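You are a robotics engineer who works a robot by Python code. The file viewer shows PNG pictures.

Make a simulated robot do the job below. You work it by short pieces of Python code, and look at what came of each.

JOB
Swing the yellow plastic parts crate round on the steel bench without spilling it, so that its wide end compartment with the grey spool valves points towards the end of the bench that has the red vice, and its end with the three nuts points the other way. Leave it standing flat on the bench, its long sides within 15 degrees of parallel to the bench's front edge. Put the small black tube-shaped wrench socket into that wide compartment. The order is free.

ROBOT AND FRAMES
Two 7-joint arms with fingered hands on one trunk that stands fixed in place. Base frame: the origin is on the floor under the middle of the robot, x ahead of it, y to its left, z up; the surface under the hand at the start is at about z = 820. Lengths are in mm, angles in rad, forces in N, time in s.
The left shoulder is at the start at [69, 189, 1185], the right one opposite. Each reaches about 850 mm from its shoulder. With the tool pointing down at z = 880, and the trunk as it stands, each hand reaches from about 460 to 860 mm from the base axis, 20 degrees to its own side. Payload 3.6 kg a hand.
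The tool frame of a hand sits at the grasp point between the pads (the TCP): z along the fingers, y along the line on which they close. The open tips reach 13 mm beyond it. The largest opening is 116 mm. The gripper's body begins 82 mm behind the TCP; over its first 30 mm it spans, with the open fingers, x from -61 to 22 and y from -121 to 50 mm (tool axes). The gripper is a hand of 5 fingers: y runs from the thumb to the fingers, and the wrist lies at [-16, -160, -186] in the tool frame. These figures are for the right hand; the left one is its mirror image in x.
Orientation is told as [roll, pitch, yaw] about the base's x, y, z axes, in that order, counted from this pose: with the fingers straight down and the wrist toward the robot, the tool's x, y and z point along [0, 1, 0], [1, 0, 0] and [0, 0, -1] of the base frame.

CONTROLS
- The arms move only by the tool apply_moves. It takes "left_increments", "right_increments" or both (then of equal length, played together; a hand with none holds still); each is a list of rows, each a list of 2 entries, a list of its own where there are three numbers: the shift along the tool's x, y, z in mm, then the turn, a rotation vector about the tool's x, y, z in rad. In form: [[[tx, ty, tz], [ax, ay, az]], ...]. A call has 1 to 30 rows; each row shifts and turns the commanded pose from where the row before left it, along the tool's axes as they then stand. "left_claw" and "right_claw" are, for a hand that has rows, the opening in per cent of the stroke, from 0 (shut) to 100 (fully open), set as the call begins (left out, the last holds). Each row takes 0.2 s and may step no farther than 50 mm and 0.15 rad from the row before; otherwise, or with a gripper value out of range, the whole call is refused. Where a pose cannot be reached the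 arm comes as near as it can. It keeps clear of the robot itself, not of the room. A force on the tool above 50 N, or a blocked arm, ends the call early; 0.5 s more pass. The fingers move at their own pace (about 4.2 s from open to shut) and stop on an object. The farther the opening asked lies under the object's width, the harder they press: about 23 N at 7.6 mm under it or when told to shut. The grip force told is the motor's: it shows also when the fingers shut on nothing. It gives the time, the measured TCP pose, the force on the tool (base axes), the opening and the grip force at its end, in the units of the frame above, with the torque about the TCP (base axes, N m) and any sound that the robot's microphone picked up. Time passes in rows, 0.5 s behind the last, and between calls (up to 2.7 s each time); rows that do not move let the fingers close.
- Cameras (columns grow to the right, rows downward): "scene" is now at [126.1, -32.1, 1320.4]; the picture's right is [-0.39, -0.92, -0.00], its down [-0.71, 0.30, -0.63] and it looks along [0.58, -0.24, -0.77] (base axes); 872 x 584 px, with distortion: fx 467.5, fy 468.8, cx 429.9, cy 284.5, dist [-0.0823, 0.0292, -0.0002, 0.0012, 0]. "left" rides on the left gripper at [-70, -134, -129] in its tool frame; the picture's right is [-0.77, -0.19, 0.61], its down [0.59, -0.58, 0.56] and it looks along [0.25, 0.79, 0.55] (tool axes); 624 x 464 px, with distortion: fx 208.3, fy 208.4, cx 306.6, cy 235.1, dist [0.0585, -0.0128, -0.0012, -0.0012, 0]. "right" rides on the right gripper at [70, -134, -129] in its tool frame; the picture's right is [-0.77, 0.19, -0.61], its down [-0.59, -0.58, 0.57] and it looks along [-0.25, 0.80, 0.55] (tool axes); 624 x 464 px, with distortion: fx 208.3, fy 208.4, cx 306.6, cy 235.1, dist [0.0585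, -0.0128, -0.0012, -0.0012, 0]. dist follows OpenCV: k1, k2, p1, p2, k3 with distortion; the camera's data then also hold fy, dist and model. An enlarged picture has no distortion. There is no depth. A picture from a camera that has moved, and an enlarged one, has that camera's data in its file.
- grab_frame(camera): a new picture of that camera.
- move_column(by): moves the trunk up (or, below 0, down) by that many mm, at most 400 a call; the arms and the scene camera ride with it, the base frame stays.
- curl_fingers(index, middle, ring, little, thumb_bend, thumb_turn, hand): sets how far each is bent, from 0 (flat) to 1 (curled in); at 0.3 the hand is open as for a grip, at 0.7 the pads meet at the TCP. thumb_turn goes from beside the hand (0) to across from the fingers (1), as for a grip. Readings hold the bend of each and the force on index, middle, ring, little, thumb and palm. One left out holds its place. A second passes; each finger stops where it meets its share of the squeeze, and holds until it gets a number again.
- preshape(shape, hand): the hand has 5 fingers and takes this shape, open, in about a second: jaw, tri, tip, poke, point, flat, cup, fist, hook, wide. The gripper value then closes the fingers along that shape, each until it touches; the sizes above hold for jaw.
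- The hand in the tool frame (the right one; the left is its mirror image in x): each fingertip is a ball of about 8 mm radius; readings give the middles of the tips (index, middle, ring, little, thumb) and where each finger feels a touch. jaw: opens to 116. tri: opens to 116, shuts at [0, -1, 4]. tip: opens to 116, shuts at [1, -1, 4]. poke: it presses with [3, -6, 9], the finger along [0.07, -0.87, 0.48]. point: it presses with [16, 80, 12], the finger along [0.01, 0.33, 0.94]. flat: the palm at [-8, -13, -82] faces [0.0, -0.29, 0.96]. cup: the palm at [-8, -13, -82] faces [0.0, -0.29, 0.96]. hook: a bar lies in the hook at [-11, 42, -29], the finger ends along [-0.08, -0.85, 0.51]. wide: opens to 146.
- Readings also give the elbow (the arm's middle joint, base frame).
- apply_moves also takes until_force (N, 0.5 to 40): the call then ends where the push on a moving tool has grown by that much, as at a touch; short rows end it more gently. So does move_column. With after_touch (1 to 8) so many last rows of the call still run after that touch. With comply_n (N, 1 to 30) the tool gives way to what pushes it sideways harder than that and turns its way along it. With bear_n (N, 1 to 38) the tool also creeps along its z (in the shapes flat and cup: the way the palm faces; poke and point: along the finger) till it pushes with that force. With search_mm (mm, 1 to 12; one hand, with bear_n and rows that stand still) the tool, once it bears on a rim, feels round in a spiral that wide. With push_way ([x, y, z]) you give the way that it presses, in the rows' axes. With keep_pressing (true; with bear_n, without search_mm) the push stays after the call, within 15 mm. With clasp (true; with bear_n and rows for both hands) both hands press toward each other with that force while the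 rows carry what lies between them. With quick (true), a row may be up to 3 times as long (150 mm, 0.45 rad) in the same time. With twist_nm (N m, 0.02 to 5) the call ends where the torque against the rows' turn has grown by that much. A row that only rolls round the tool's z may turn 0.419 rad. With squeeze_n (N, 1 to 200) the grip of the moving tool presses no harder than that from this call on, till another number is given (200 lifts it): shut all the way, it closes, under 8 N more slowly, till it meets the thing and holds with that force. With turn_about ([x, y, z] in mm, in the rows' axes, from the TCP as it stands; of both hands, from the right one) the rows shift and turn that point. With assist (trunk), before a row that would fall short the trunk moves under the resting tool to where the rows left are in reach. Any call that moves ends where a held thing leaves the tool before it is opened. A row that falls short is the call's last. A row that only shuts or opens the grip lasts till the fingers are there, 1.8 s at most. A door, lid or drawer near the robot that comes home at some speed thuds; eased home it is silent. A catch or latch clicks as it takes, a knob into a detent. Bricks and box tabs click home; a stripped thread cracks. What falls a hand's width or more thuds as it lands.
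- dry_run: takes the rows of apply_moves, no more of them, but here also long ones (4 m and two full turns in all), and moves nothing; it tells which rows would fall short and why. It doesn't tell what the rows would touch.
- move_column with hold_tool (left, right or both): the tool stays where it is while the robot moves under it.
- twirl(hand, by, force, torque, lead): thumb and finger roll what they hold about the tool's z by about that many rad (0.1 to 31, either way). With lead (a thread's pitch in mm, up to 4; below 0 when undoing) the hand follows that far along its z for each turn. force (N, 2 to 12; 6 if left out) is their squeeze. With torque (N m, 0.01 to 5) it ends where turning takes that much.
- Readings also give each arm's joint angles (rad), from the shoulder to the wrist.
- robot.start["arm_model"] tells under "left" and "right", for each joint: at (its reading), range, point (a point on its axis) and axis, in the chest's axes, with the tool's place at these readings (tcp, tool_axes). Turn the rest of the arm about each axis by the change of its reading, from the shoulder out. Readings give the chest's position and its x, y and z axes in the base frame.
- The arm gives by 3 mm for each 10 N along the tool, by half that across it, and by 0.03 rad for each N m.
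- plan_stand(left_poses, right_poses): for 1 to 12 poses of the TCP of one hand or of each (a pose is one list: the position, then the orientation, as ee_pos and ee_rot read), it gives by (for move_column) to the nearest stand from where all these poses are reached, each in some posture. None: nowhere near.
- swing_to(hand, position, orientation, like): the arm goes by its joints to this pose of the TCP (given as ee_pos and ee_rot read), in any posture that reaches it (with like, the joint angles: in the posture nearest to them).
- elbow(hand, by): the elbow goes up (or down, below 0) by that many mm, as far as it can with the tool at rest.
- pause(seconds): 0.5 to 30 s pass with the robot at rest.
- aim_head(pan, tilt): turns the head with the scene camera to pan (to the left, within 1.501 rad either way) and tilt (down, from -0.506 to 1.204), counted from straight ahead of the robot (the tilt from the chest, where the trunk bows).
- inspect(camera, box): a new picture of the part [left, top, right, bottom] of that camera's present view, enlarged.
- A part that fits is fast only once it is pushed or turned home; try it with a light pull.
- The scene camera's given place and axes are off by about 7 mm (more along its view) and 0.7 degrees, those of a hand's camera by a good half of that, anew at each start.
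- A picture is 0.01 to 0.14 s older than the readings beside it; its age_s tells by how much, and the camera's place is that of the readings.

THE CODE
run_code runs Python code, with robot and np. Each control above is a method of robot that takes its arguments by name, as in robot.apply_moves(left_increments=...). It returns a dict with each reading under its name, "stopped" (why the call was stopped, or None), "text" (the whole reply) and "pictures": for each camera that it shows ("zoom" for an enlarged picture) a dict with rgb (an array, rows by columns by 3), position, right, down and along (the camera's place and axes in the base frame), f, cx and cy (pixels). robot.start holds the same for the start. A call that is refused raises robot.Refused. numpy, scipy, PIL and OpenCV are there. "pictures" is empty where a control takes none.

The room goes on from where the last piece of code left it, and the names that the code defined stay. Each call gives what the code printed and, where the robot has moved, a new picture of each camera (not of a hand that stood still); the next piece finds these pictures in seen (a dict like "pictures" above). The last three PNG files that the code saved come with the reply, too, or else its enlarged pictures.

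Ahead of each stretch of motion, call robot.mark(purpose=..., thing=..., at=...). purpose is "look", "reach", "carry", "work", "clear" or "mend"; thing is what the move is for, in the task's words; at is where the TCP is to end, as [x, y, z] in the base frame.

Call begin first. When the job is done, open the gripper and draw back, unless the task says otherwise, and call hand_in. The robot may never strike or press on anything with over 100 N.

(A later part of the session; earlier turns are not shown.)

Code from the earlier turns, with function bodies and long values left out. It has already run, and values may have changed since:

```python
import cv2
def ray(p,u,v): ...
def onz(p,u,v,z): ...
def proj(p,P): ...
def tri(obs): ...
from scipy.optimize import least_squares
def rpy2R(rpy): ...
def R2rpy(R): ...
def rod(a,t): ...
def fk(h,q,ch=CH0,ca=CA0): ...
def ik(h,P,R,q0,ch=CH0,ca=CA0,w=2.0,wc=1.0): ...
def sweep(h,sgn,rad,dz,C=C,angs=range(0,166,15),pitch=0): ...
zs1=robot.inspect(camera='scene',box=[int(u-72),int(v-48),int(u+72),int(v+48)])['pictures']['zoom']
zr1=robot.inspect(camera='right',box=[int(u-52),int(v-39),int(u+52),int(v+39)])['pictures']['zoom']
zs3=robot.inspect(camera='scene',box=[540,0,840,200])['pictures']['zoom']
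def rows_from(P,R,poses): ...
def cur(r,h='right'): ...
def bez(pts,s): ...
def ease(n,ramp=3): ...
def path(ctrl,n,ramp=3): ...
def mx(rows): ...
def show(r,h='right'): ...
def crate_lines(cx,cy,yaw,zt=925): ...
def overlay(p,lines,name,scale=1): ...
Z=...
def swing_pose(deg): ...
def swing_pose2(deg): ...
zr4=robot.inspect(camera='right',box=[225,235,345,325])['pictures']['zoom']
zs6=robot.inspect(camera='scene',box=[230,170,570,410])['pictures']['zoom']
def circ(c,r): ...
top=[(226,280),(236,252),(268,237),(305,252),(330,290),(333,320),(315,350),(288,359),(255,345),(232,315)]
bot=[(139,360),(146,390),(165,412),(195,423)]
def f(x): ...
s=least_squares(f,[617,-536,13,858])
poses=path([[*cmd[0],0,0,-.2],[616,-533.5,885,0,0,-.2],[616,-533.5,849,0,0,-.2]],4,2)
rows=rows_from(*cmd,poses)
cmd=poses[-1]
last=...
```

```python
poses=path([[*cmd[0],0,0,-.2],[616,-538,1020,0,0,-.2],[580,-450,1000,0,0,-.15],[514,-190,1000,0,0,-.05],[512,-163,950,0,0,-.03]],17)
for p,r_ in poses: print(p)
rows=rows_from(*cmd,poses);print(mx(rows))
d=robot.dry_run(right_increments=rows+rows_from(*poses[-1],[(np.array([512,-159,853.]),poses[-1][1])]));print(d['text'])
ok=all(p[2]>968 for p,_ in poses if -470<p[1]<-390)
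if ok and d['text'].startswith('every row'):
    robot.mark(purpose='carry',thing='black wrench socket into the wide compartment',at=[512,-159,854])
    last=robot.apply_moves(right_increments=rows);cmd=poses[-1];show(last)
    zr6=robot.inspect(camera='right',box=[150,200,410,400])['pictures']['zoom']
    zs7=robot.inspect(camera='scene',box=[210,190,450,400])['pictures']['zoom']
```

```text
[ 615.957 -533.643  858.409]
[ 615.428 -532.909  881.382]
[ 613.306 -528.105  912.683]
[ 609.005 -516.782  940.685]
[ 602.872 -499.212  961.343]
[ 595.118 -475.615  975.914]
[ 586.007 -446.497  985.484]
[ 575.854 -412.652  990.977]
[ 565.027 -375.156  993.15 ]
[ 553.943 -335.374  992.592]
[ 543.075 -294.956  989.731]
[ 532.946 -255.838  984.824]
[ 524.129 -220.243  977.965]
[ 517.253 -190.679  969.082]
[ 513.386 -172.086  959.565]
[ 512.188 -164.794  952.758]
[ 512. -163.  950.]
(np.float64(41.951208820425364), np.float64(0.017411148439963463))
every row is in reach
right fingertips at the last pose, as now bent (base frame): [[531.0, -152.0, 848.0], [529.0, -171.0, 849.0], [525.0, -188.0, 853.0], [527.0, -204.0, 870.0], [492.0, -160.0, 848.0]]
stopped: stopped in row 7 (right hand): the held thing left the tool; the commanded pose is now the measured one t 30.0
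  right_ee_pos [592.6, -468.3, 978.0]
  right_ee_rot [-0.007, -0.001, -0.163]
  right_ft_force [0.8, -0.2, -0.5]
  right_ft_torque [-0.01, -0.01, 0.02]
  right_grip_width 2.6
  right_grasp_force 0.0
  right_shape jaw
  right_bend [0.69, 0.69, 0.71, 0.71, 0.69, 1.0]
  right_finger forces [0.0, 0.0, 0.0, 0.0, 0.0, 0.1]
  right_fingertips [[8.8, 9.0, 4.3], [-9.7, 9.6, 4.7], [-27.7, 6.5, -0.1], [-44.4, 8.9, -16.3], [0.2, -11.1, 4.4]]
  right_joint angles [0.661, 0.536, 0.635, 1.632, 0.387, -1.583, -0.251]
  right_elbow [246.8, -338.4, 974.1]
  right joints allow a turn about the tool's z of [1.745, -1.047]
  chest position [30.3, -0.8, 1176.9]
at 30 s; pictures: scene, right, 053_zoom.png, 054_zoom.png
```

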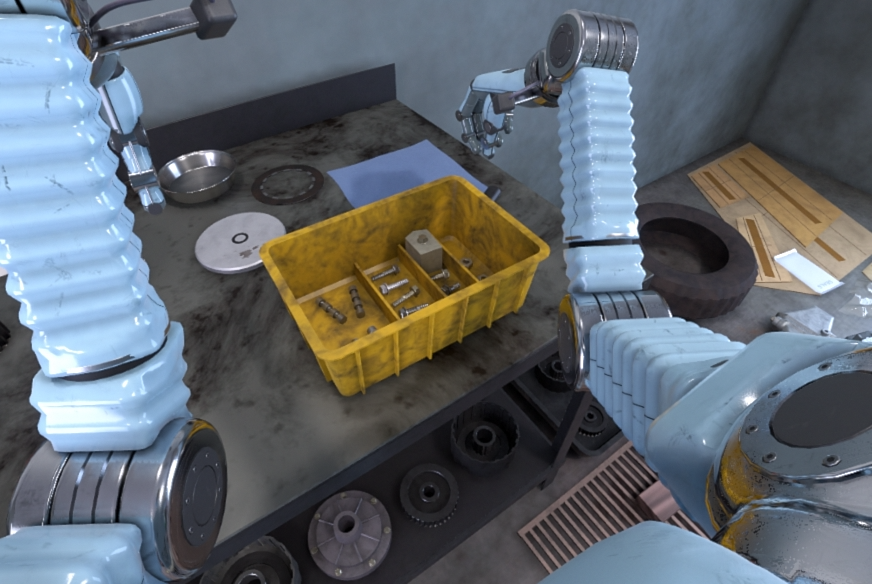

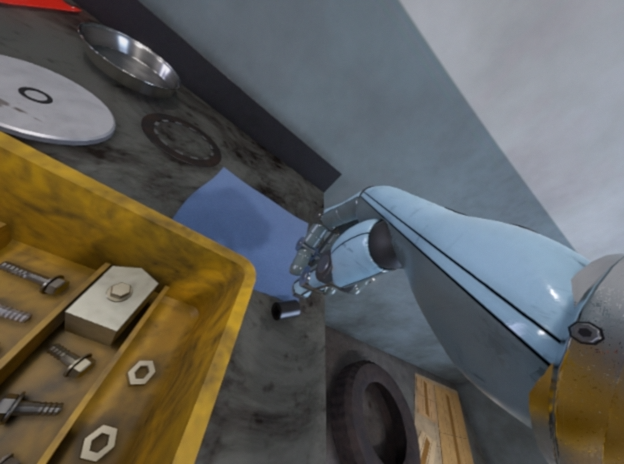

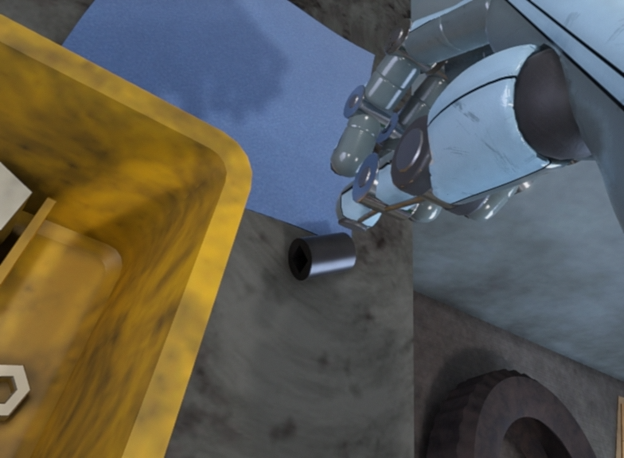

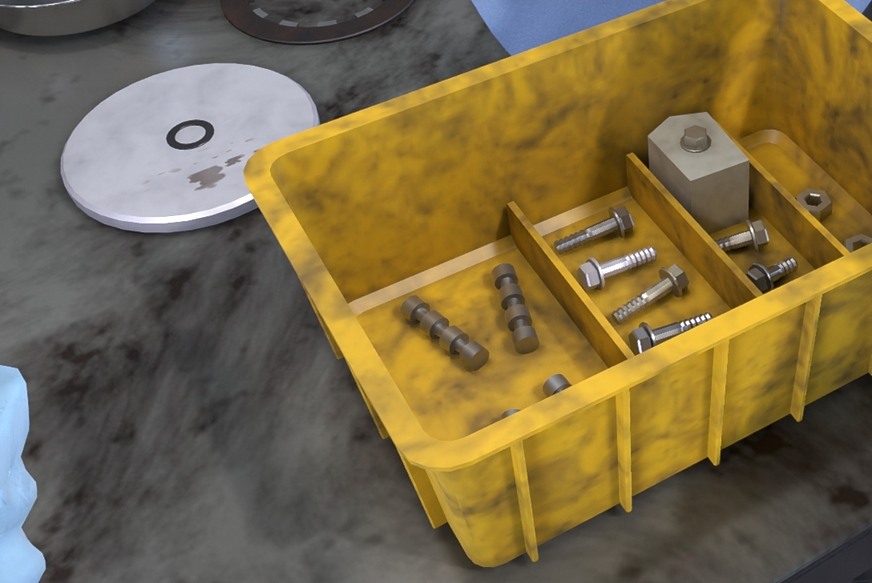

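```python
print(last['text'])
R5=robot.grab_frame(camera='right')['pictures']['right']
zr7=robot.inspect(camera='right',box=[235,270,339,348])['pictures']['zoom']
zs8=robot.inspect(camera='scene',box=[420,145,564,241])['pictures']['zoom']
zr8=robot.inspect(camera='right',box=[235,270,339,348])['pictures']['zoom']
```

```text
time_s: 30.0
left_ee_pos: [570.2, -33.8, 1109.6]
left_ee_rot: [0.002, 0.002, 0.002]
left_ft_force: [1.0, 0.1, -0.1]
left_ft_torque: [0.0, 0.0, 0.01]
left_grip_width: 115.9
left_grasp_force: 0.0
left_shape: jaw
left_bend: [0.3, 0.3, 0.3, 0.3, 0.3, 0.98]
left_finger forces: [0.0, 0.0, 0.0, 0.0, 0.0, 0.0]
left_fingertips: [[-8.3, 65.7, 4.4], [10.2, 66.0, 4.7], [28.2, 66.2, 0.4], [43.7, 66.4, -19.7], [-0.3, -67.5, 4.7]]
left_joint angles: [1.155, -0.279, -0.03, 1.824, -0.429, -2.009, 0.201]
left_elbow: [306.3, 47.5, 1033.5]
right_ee_pos: [592.6, -468.3, 978.0]
right_ee_rot: [-0.007, -0.001, -0.163]
right_ft_force: [0.8, -0.2, -0.5]
right_ft_torque: [-0.01, -0.01, 0.02]
right_grip_width: 2.6
right_grasp_force: 0.0
right_shape: jaw
right_bend: [0.69, 0.69, 0.71, 0.71, 0.69, 1.0]
right_finger forces: [0.0, 0.0, 0.0, 0.0, 0.0, 0.1]
right_fingertips: [[8.8, 9.0, 4.3], [-9.7, 9.6, 4.7], [-27.7, 6.5, -0.1], [-44.4, 8.9, -16.3], [0.2, -11.1, 4.4]]
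right_joint angles: [0.661, 0.536, 0.635, 1.632, 0.387, -1.583, -0.251]
right_elbow: [246.8, -338.4, 974.1]
right joints allow a turn about the tool's z of: [1.745, -1.047]
trunk travel left (down, up): [-370.0, 393.0]
chest position: [30.3, -0.8, 1176.9]
chest axes: [[0.9949, 0.0002, -0.1007], [-0.0001, 1.0, 0.0006], [0.1007, -0.0006, 0.9949]]
head pan, tilt: [-0.599, 0.799]
stopped in row 7 (right hand): the held thing left the tool; the commanded pose is now the measured one
at 30 s; pictures: 057_zoom.png, 058_zoom.png, 059_zoom.png
```

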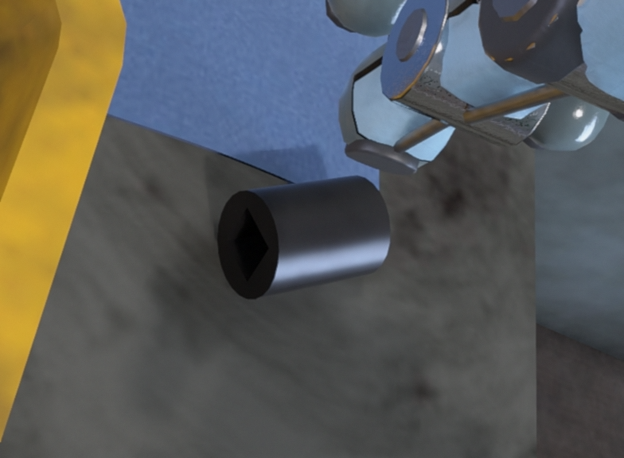

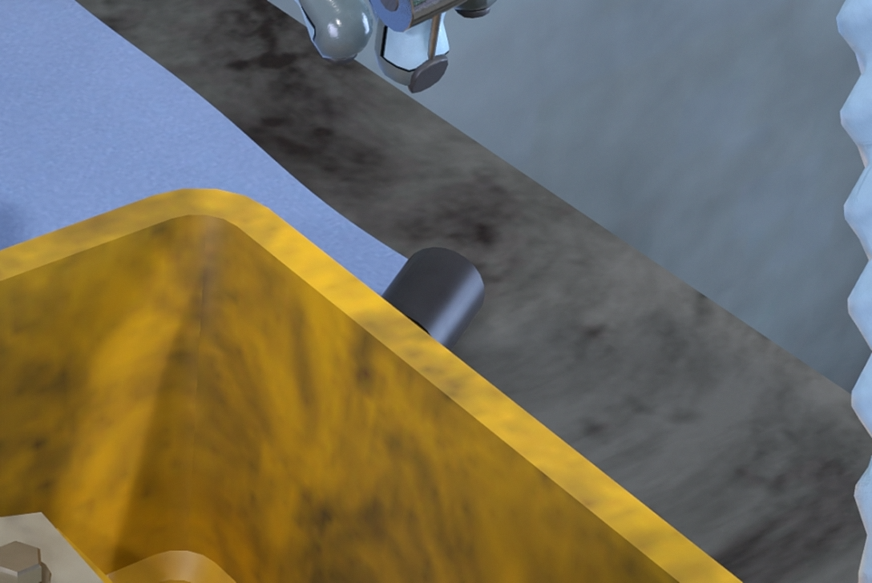

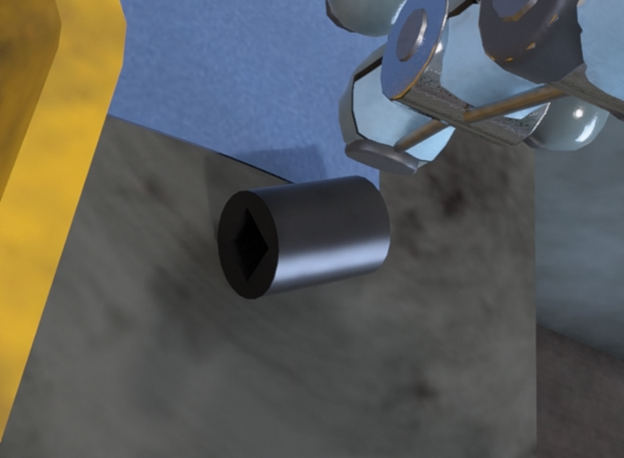

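```python
def cyl(x,r=13.3,L=38):
    c=np.array([x[0],x[1],x[3] if len(x)>3 else 833.3]);a=np.array([np.cos(x[2]),np.sin(x[2]),0]);b=np.array([-a[1],a[0],0])
    return [[c+s*L/2*a+r*(np.cos(t)*b+np.sin(t)*np.array([0,0,1])) for t in np.linspace(0,2*np.pi,49)] for s in(-1,1)]
sil=[(218,238),(224,206),(240,190),(300,183),(358,176),(378,188),(390,228),(383,262),(320,283),(254,298),(232,284)]
sil2=[(388,288),(410,258),(436,247),(468,258),(484,287),(460,336)]
def f(x,two=False):
    out=[]
    for p,ss in [(zr8,sil)]+([(zs8,sil2)] if two else []):
        pts=np.float32([proj(p,q) for c in cyl(x) for q in c]);h=cv2.convexHull(pts)
        out+=[cv2.pointPolygonTest(h,(float(u),float(v)),True) for u,v in ss]
    return out
print(onz(zr8,249,244,833.3))
s=least_squares(f,[640,-535,-1.1],diff_step=1e-3);print(s.x,np.degrees(s.x[2]),s.fun)
s2=least_squares(f,[*s.x,833],diff_step=1e-3,args=(True,));print(s2.x,np.degrees(s2.x[2]),s2.fun)
overlay(zr8,cyl(s.x),'o1.png');overlay(zr6,cyl(s.x),'o2.png')
print('cloth',onz(zr8,108,115,820),onz(zr8,290,182,820))
```

```text
[ 631.679 -520.583  833.3  ]
[ 640.923 -536.835   -1.075] -61.570138737119386 [-0.306 -0.832 -0.407  0.71   0.502 -0.57   0.267 -0.442  0.768 -0.909  0.86 ]
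[ 643.233 -538.324   -1.048  829.965] -60.037923635425905 [-0.074 -0.461 -1.096  1.713  2.091 -1.582 -2.127 -4.138 -1.84  -1.376  0.165 -2.281 -1.253  1.745  2.523  3.473  3.319]
cloth [ 658.151 -478.785  820.   ] [ 662.327 -537.273  820.   ]
at 30 s; pictures: o1.png, o2.png
```

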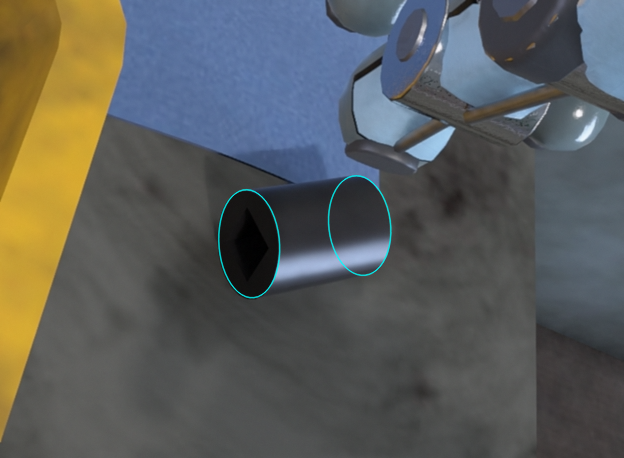

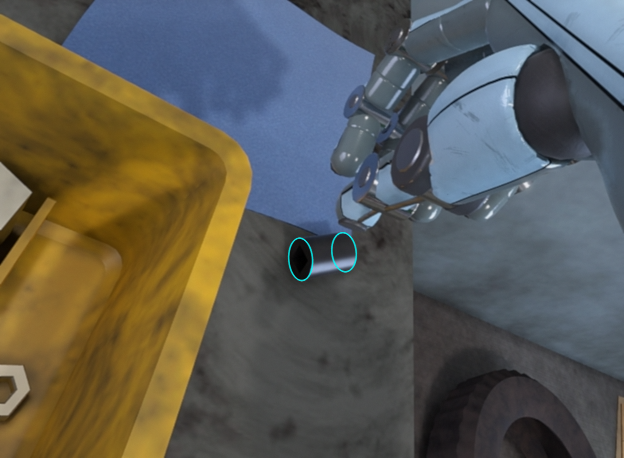

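```python
P,R=cur(last);e=last['right_ee_rot'];YS=0.496
poses=path([[*P,*e],[630,-525,965,0,0,.2],[640.5,-536.5,920,0,0,YS],[640.5,-536.5,836.5,0,0,YS]],12)
rows=rows_from(P,R,poses);print(mx(rows))
d=robot.dry_run(right_increments=rows);print(d['text'])
if d['text'].startswith('every row'):
    robot.mark(purpose='mend',thing='black wrench socket: pick it up again',at=[640.5,-536.5,836.5])
    last=robot.apply_moves(right_increments=rows,right_claw=42,squeeze_n=200);cmd=poses[-1];show(last)
    zr9=robot.inspect(camera='right',box=[245,205,365,295])['pictures']['zoom']
    overlay(zr9,cyl(s.x),'o1.png')
```

```text
(np.float64(21.80936377432936), np.float64(0.1044409856151724))
right hand would fall short: row 8, 9, 10, 11 (row 8: the arm is stretched; short by 10.0 mm and 0.035 rad; the last pose is in reach with the trunk moved by -100.0 mm; with assist the robot looks for a place from which the rows are in reach)
right fingertips at the last pose, as now bent (base frame): [[643.0, -525.0, 831.0], [652.0, -542.0, 830.0], [659.0, -558.0, 835.0], [669.0, -571.0, 852.0], [632.0, -541.0, 832.0]]
at 30 s; pictures: scene
```

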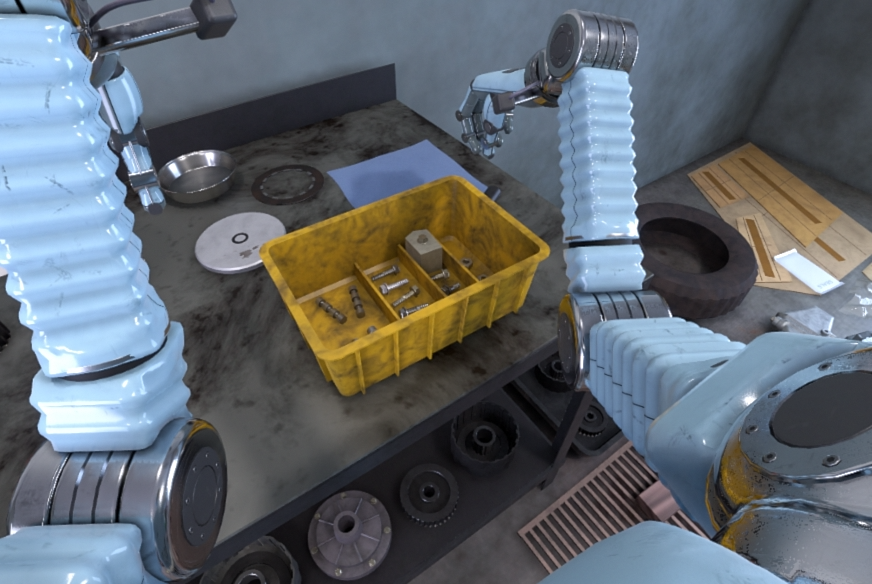

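```python
def mk(yaw,roll):
    return path([[*P,*e],[630,-525,965,roll/2,0,.15],[640.5,-536.5,920,roll,0,yaw],[640.5,-536.5,836.5,roll,0,yaw]],12)
for yaw in (0.496,0.44,0.38,0.32):
    for roll in (0,-0.08,-0.14,-0.2):
        ps=mk(yaw,roll)
        d=robot.dry_run(right_increments=rows_from(P,R,ps))
        q,er,m=ik('right',*ps[-1],np.array(last['right_joint angles']))
        print(yaw,roll,q,round(er,1),d['text'].split('\n')[0][:110])
```

```text
0.496 0 [ 0.998  0.874  0.75   0.193  0.757 -1.193 -1.503] 29.6 right hand would fall short: row 8, 9, 10, 11 (row 8: the arm is stretched; short by 8.0 mm and 0.035 rad; the
0.496 -0.08 [ 1.002  0.865  0.792  0.195  0.711 -1.159 -1.561] 18.6 right hand would fall short: row 9, 10, 11 (row 9: the arm is stretched; short by 11.0 mm and 0.017 rad; the l
0.496 -0.14 [ 1.003  0.855  0.832  0.2    0.671 -1.135 -1.606] 10.5 right hand would fall short: row 10, 11 (row 10: the arm is stretched; short by 11.0 mm and 0.017 rad; the las
0.496 -0.2 [ 0.992  0.842  0.826  0.225  0.68  -1.115 -1.64 ] 2.5 every row is in reach
0.44 0 [ 1.001  0.868  0.798  0.194  0.705 -1.165 -1.467] 23.0 right hand would fall short: row 9, 10, 11 (row 9: the arm is stretched; short by 21.0 mm and 0.035 rad; the l
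0.44 -0.08 [ 1.005  0.857  0.839  0.197  0.657 -1.131 -1.523] 12.1 right hand would fall short: row 10, 11 (row 10: the arm is stretched; short by 18.0 mm and 0.017 rad; the las
0.44 -0.14 [ 1.     0.846  0.834  0.212  0.66  -1.107 -1.558] 4.1 right hand would fall short: row 11 (row 11: the arm is stretched; short by 6.0 mm and 0.0 rad; the last pose 
0.44 -0.2 [ 0.9    0.768  0.779  0.447  0.714 -1.15  -1.496] 0.3 every row is in reach
0.38 0 [ 1.002  0.861  0.824  0.196  0.673 -1.134 -1.425] 15.9 right hand would fall short: row 9, 10, 11 (row 9: the arm is stretched; short by 8.0 mm and 0.017 rad; the la
0.38 -0.08 [ 1.003  0.848  0.845  0.207  0.641 -1.1   -1.473] 5.3 right hand would fall short: row 11 (row 11: the arm is stretched; short by 10.0 mm and 0.0 rad; the last pose
0.38 -0.14 [ 0.92   0.781  0.786  0.408  0.693 -1.136 -1.423] 0.3 every row is in reach
0.38 -0.2 [ 0.835  0.72   0.747  0.601  0.718 -1.151 -1.372] 0.1 every row is in reach
0.32 0 [ 1.002  0.854  0.834  0.2    0.653 -1.101 -1.378] 8.9 right hand would fall short: row 10, 11 (row 10: the arm is stretched; short by 9.0 mm and 0.0 rad; the last p
0.32 -0.08 [ 0.939  0.794  0.796  0.364  0.675 -1.119 -1.355] 0.4 every row is in reach
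0.32 -0.14 [ 0.848  0.727  0.753  0.577  0.699 -1.144 -1.294] 0.1 every row is in reach
0.32 -0.2 [ 0.789  0.686  0.721  0.709  0.706 -1.136 -1.264] 0.1 every row is in reach
at 30 s; pictures: scene
```

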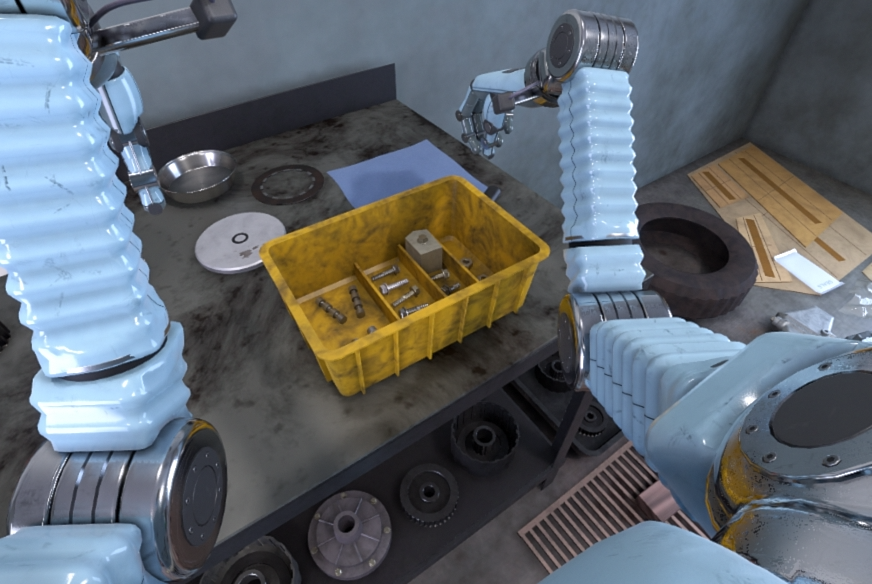

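```python
YS,RS=0.40,-0.19
poses=path([[*P,*e],[630,-525,965,RS/2,0,.15],[640.5,-536.5,920,RS,0,YS],[640.5,-536.5,837.5,RS,0,YS]],13,4)
rows=rows_from(P,R,poses);print(mx(rows))
d=robot.dry_run(right_increments=rows);print(d['text'])
if d['text'].startswith('every row'):
    robot.mark(purpose='mend',thing='black wrench socket: pick it up again',at=[640.5,-536.5,837.5])
    last=robot.apply_moves(right_increments=rows,right_claw=42,squeeze_n=200);cmd=poses[-1];show(last)
    zr9=robot.inspect(camera='right',box=[245,205,365,295])['pictures']['zoom']
    overlay(zr9,cyl(s.x),'o1.png')
    Pm,Rm=cur(last);print([Pm+Rm@np.array(t) for t in last['right_fingertips']])
```

```text
(np.float64(20.496212269303197), np.float64(0.08976183504838436))
every row is in reach
right fingertips at the last pose, as now bent (base frame): [[644.0, -526.0, 831.0], [651.0, -543.0, 834.0], [657.0, -559.0, 842.0], [664.0, -570.0, 862.0], [632.0, -540.0, 834.0]]
stopped: None t 33.0
  right_ee_pos [640.2, -536.2, 836.3]
  right_ee_rot [-0.189, -0.001, 0.395]
  right_ft_force [0.3, 0.2, -0.6]
  right_ft_torque [0.01, 0.0, 0.0]
  right_grip_width 49.2
  right_grasp_force 0.0
  right_shape jaw
  right_bend [0.53, 0.53, 0.53, 0.53, 0.53, 1.0]
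  right_finger forces [0.0, 0.0, 0.1, 0.1, 0.0, 0.0]
  right_fingertips [[9.4, 32.5, 4.5], [-10.0, 32.8, 4.9], [-27.8, 33.4, 0.3], [-43.8, 34.8, -15.9], [0.1, -32.5, 5.4]]
  right_joint angles [0.836, 0.766, 0.632, 0.545, 0.838, -1.127, -1.372]
  right_elbow [269.3, -390.6, 1047.0]
  right joints allow a turn about the tool's z of [1.92, 0.0]
  chest position [30.3, -0.6, 1176.9]
[array([ 666.976, -515.95 ,  830.147]), array([ 674.611, -533.492,  833.399]), array([ 681.552, -548.604,  841.262]), array([ 687.703, -559.768,  860.181]), array([ 610.56 , -549.55 ,  830.945])]
at 33 s; pictures: scene, right, o1.png
```

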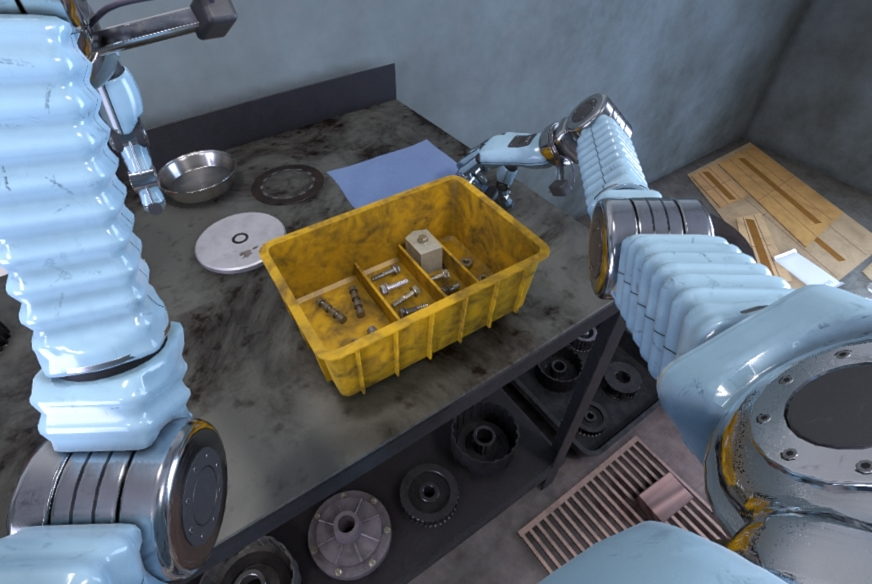

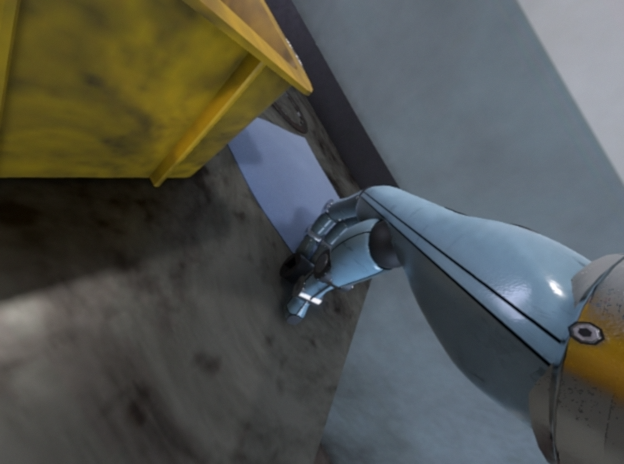

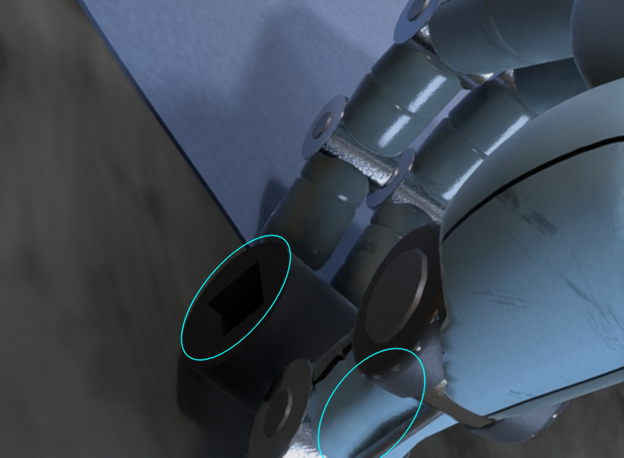

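```python
last=robot.apply_moves(right_increments=[Z]*4,right_claw=0);show(last)
zr10=robot.inspect(camera='right',box=[245,215,365,305])['pictures']['zoom']
overlay(zr10,cyl(s.x),'o1.png')
Pm,Rm=cur(last);print([None if t is None else Pm+Rm@np.array(t) for t in last['right_touch']])
```

```text
stopped: None t 35.2
  right_ee_pos [640.2, -536.4, 836.4]
  right_ee_rot [-0.191, -0.001, 0.395]
  right_ft_force [0.9, 0.4, -0.6]
  right_mean force [-0.14, -0.1, 0.13]
  right_ft_torque [-0.02, -0.01, 0.02]
  right_grip_width 21.2
  right_grasp_force 23.1
  right_shape jaw
  right_bend [0.63, 0.62, 0.67, 0.67, 0.64, 1.0]
  right_finger forces [11.3, 8.6, 0.0, 0.0, 20.3, 0.1]
  right_fingertips [[8.8, 17.8, 2.9], [-9.2, 20.3, 3.6], [-27.7, 12.9, -0.2], [-43.6, 15.4, -17.4], [0.1, -18.0, 5.1]]
  right_touch [[8.2, 12.7, 2.9], [-9.6, 14.6, 3.9], None, None, [0.4, -12.8, 3.5]]
  right_joint angles [0.836, 0.764, 0.632, 0.548, 0.838, -1.127, -1.37]
  right_elbow [269.3, -390.6, 1047.0]
  right joints allow a turn about the tool's z of [1.92, 0.0]
  chest position [30.3, -0.7, 1176.9]
[array([ 649.04 , -524.588,  832.009]), array([ 657.589, -540.164,  834.408]), None, None, array([ 628.493, -541.575,  832.875])]
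at 35 s; pictures: scene, right, o1.png
```

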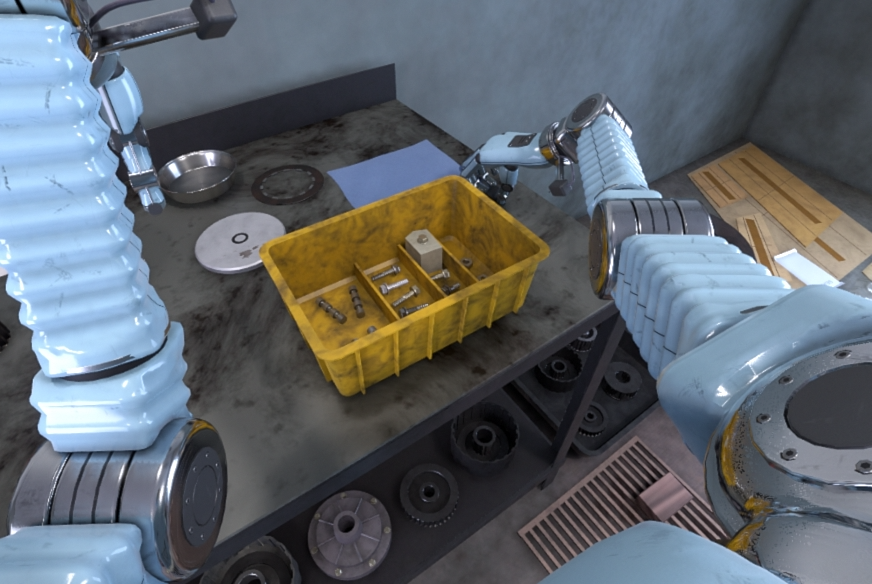

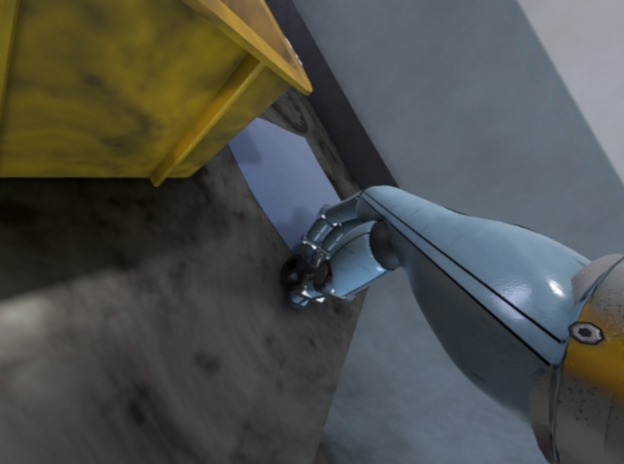

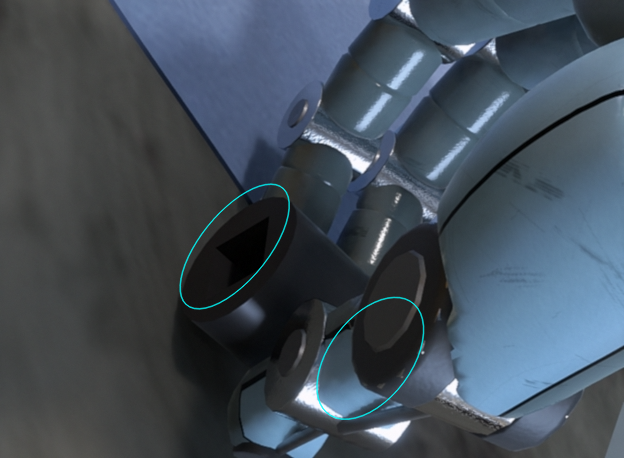

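```python
robot.mark(purpose='carry',thing='black wrench socket into the wide compartment',at=[512,-162,842])
poses=path([[*cmd[0],RS,0,YS],[639,-535.5,862,RS,0,YS-0.02]],4,2)
last=robot.apply_moves(right_increments=rows_from(*cmd,poses));cmd=poses[-1];show(last)
zr11=robot.inspect(camera='right',box=[245,215,365,305])['pictures']['zoom']
```

```text
stopped: None t 36.3
  right_ee_pos [639.1, -534.6, 861.7]
  right_ee_rot [-0.19, -0.001, 0.379]
  right_ft_force [0.2, 0.0, -0.7]
  right_ft_torque [-0.02, 0.02, 0.02]
  right_grip_width 21.2
  right_grasp_force 23.3
  right_shape jaw
  right_bend [0.63, 0.62, 0.67, 0.67, 0.64, 1.0]
  right_finger forces [11.4, 8.7, 0.1, 0.0, 20.3, 0.0]
  right_fingertips [[8.8, 17.8, 2.9], [-9.2, 20.3, 3.6], [-27.7, 12.9, -0.2], [-43.6, 15.4, -17.4], [0.1, -18.0, 5.1]]
  right_touch [[8.9, 13.3, 2.6], [-10.2, 14.6, 4.2], None, None, [0.0, -12.4, 3.8]]
  right_joint angles [0.799, 0.754, 0.621, 0.7, 0.817, -1.192, -1.257]
  right_elbow [263.3, -390.1, 1040.0]
  right joints allow a turn about the tool's z of [1.92, 0.0]
  chest position [30.3, -0.6, 1176.9]
at 36 s; pictures: scene, right, 087_zoom.png
```

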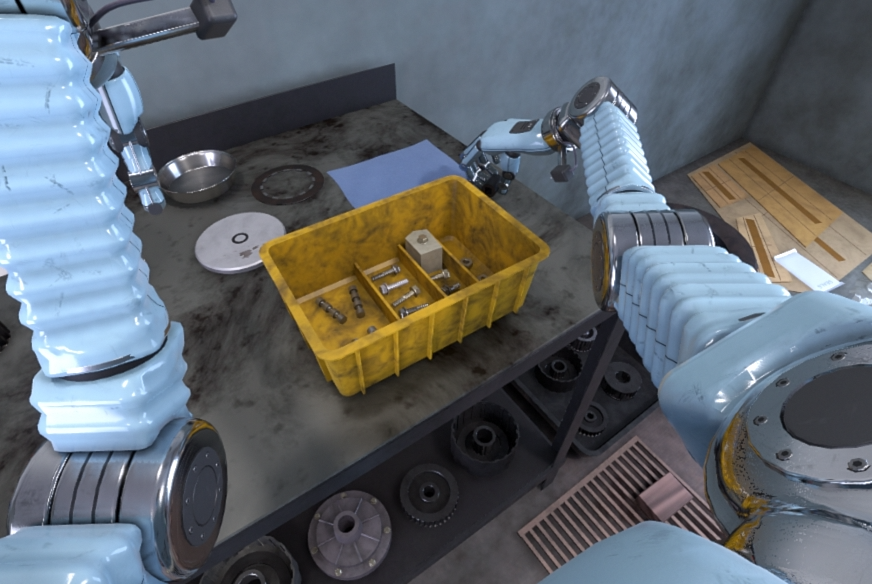

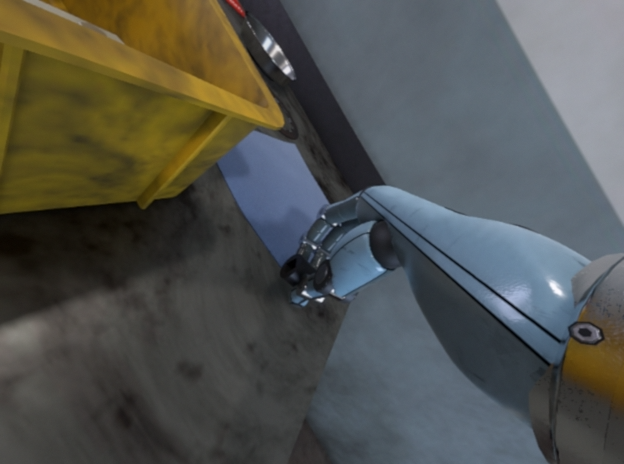

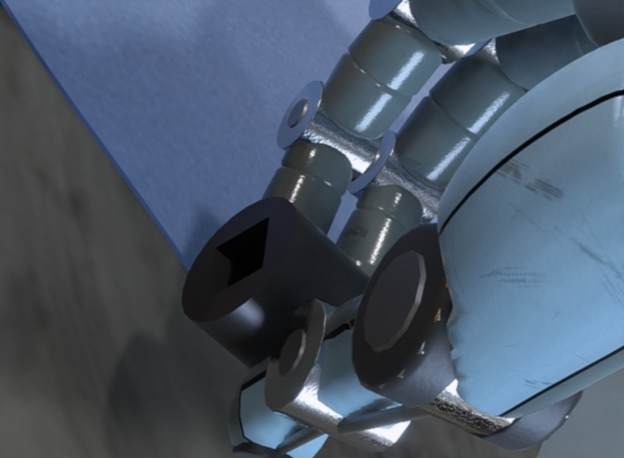

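```python
poses=path([[*cmd[0],RS,0,YS-0.02],[630,-540,1000,-.17,0,.3],[570,-450,980,-.1,0,.1],[514,-190,985,-.05,0,-.03],[512,-166,925,-.05,0,-.05]],19,4)
rows=rows_from(*cmd,poses);print(mx(rows))
d=robot.dry_run(right_increments=rows+rows_from(*poses[-1],[(np.array([512,-163,841.]),poses[-1][1])]));print(d['text'])
ok=all(p[2]>952 for p,_ in poses if -475<p[1]<-385);print(ok)
if ok and d['text'].startswith('every row'):
    last=robot.apply_moves(right_increments=rows);cmd=poses[-1];show(last)
    zr12=robot.inspect(camera='right',box=[160,205,400,385])['pictures']['zoom']
    zs9=robot.inspect(camera='scene',box=[210,190,450,400])['pictures']['zoom']
else:
    for p,_ in poses: print(p)
```

```text
(np.float64(39.34682354354437), np.float64(0.03965867786758304))
every row is in reach
right fingertips at the last pose, as now bent (base frame): [[531.0, -154.0, 835.0], [532.0, -172.0, 836.0], [524.0, -191.0, 841.0], [526.0, -206.0, 859.0], [495.0, -162.0, 835.0]]
True
stopped: None t 40.6
  right_ee_pos [512.0, -163.8, 923.4]
  right_ee_rot [-0.046, -0.005, -0.053]
  right_ft_force [-1.0, -0.4, -1.0]
  right_ft_torque [0.04, -0.03, 0.0]
  right_grip_width 21.5
  right_grasp_force 22.9
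  right_shape jaw
  right_bend [0.63, 0.62, 0.67, 0.67, 0.64, 1.0]
  right_finger forces [11.9, 7.4, 0.1, 0.1, 19.6, 0.0]
  right_fingertips [[8.8, 17.8, 2.9], [-9.5, 18.9, 3.9], [-27.7, 12.9, -0.2], [-43.6, 15.4, -17.4], [0.5, -18.6, 4.7]]
  right_touch [[8.1, 13.6, 2.9], [-10.2, 14.0, 3.6], None, None, [0.2, -13.7, 3.7]]
  right_joint angles [0.408, 0.246, -0.115, 2.293, 0.0, -1.756, 0.314]
  right_elbow [182.3, -254.9, 896.0]
  right joints allow a turn about the tool's z of [0.698, -2.443]
  chest position [30.2, -0.4, 1176.6]
at 41 s; pictures: scene, right, 091_zoom.png, 092_zoom.png
```

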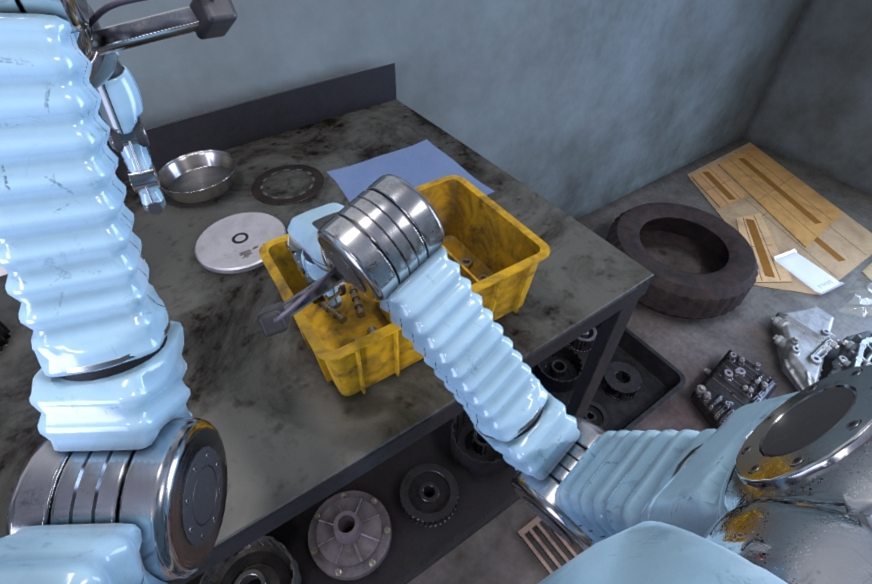

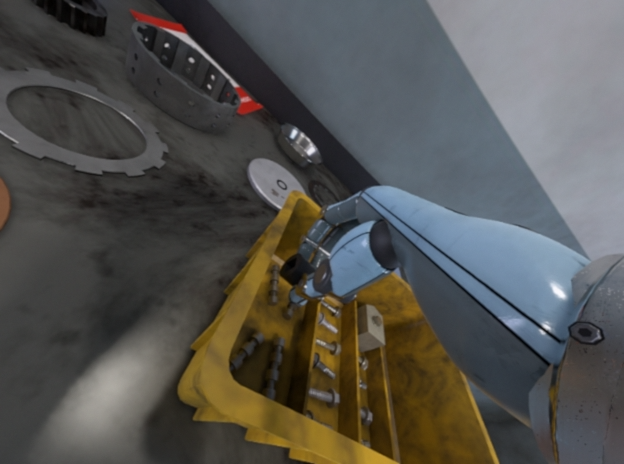

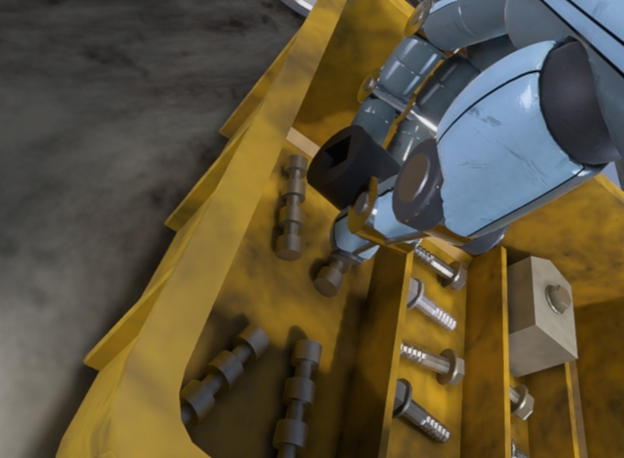

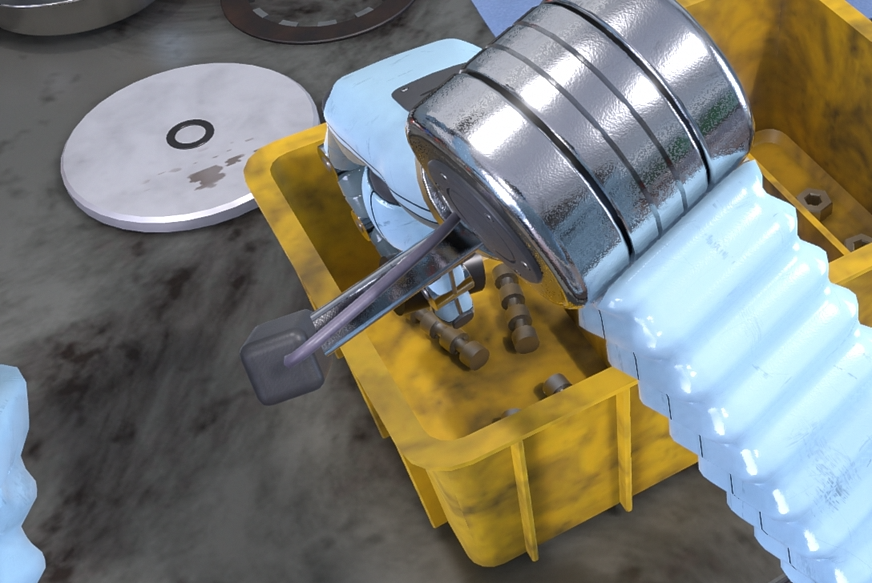

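```python
V={}
for n,(a,b) in dict(D=((297,160),(288,252)),C=((345,250),(327,285)),B=((256,335),(190,408)),A=((309,345),(288,440))).items():
    V[n]=(onz(zr12,*a,831),onz(zr12,*b,831));print(n,V[n])
for n,(u,v) in dict(Lin1=(320,68),Lin2=(200,340)).items(): print(n,onz(zr12,u,v,925))
print('near in',onz(seen['right'],300,412,925))
def ony(p,u,v,y):
    o,d=ray(p,u,v);return o+d*(y-o[1])/d[1]
for u,v in [(522,170),(508,300),(530,140),(600,147),(690,158),(760,143),(800,122)]:
    print(ony(zs3,u,v,-423)-[340.6,-423,1120], ony(zs3,u,v,-440)-[340.6,-423,1120])
```

```text
D (array([ 584.487, -170.325,  831.   ]), array([ 530.979, -182.387,  831.   ]))
C (array([ 550.164, -214.16 ,  831.   ]), array([ 526.389, -208.38 ,  831.   ]))
B (array([ 488.107, -179.958,  831.   ]), array([ 453.321, -163.811,  831.   ]))
A (array([ 495.329, -206.582,  831.   ]), array([ 457.425, -207.668,  831.   ]))
Lin1 [ 542.639 -128.062  925.   ]
Lin2 [ 435.105 -124.692  925.   ]
near in [ 415.456 -177.315  925.   ]
[-50.223  -0.     87.664] [-42.575 -17.     82.214]
[-61.214  -0.     57.358] [-54.065 -17.     50.529]
[-48.979   0.     94.584] [-41.274 -17.     89.448]
[-65.958   0.     97.488] [-59.025 -17.     92.485]
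[-86.263   0.    100.541] [-80.254 -17.     95.677]
[-98.359   0.    107.078] [-92.899 -17.    102.511]
[-103.561    0.     112.801] [-98.338 -17.    108.494]
at 41 s; pictures: none, as the robot has not moved
```

```python
poses=path([[*cmd[0],-.05,0,-.05],[508,-163,890,-.05,0.08,-.05],[508,-162.5,851,-.05,0.1,-.05]],6,2)
rows=rows_from(*cmd,poses);print(mx(rows))
p2=[(poses[-1][0]+[0,0,-3*i],poses[-1][1]) for i in range(1,5)]
rows2=rows_from(*poses[-1],p2)
d=robot.dry_run(right_increments=rows+rows2);print(d['text'])
if d['text'].startswith('every row'):
    robot.mark(purpose='carry',thing='black wrench socket into the wide compartment',at=[508,-162.5,842])
    last=robot.apply_moves(right_increments=rows);cmd=poses[-1];show(last)
    if not last['stopped'] and np.linalg.norm(last['right_ft_force'])<3:
        last=robot.apply_moves(right_increments=rows2,until_force=2.5);show(last)
    zr13=robot.inspect(camera='right',box=[200,195,400,345])['pictures']['zoom']
```

```text
(np.float64(17.873936601598455), np.float64(0.027210884353741516))
every row is in reach
right fingertips at the last pose, as now bent (base frame): [[526.0, -154.0, 831.0], [527.0, -172.0, 832.0], [520.0, -191.0, 838.0], [524.0, -206.0, 855.0], [489.0, -161.0, 834.0]]
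stopped: None t 42.2
  right_ee_pos [507.9, -161.1, 849.5]
  right_ee_rot [-0.049, 0.097, -0.053]
  right_ft_force [0.2, 0.6, -0.4]
  right_ft_torque [0.04, 0.01, 0.01]
  right_grip_width 21.0
  right_grasp_force 23.0
  right_shape jaw
  right_bend [0.62, 0.61, 0.67, 0.67, 0.63, 1.0]
  right_finger forces [11.9, 7.7, 0.0, 0.0, 19.8, 0.0]
  right_fingertips [[8.8, 18.6, 5.5], [-10.1, 20.2, 5.5], [-27.7, 12.9, -0.2], [-43.6, 15.4, -17.4], [0.6, -17.9, 5.3]]
  right_touch [[8.5, 14.1, 4.3], [-10.5, 15.2, 5.6], None, None, [-0.1, -11.7, 4.9]]
  right_joint angles [0.314, 0.227, -0.155, 2.159, -0.01, -1.627, 0.321]
  right_elbow [151.4, -250.0, 882.0]
  right joints allow a turn about the tool's z of [1.222, -2.269]
  chest position [30.3, -0.3, 1176.6]
stopped: stopped in row 4 (right hand): the force on the tool changed by as much as was asked; the commanded pose now lies on the row's line, as far along as the tool got t 43.6
  right_ee_pos [508.3, -162.6, 842.3]
  right_ee_rot [-0.051, 0.098, -0.051]
  right_ft_force [0.2, 0.4, -0.2]
  right_ft_torque [-0.02, -0.02, 0.04]
  right_grip_width 21.0
  right_grasp_force 22.8
  right_shape jaw
  right_bend [0.62, 0.61, 0.67, 0.67, 0.63, 1.0]
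  right_finger forces [11.9, 7.9, 0.0, 0.1, 19.7, 0.0]
  right_fingertips [[8.8, 18.6, 5.5], [-10.1, 20.2, 5.5], [-27.7, 12.9, -0.2], [-43.6, 15.4, -17.4], [0.6, -17.9, 5.3]]
  right_touch [[8.7, 13.3, 4.8], [-11.3, 15.5, 5.3], None, None, [-0.3, -11.7, 4.1]]
  right_joint angles [0.3, 0.225, -0.161, 2.145, -0.016, -1.6, 0.323]
  right_elbow [145.8, -253.7, 882.3]
  right joints allow a turn about the tool's z of [1.222, -2.269]
  chest position [30.1, -0.3, 1176.6]
at 44 s; pictures: scene, right, 097_zoom.png
```

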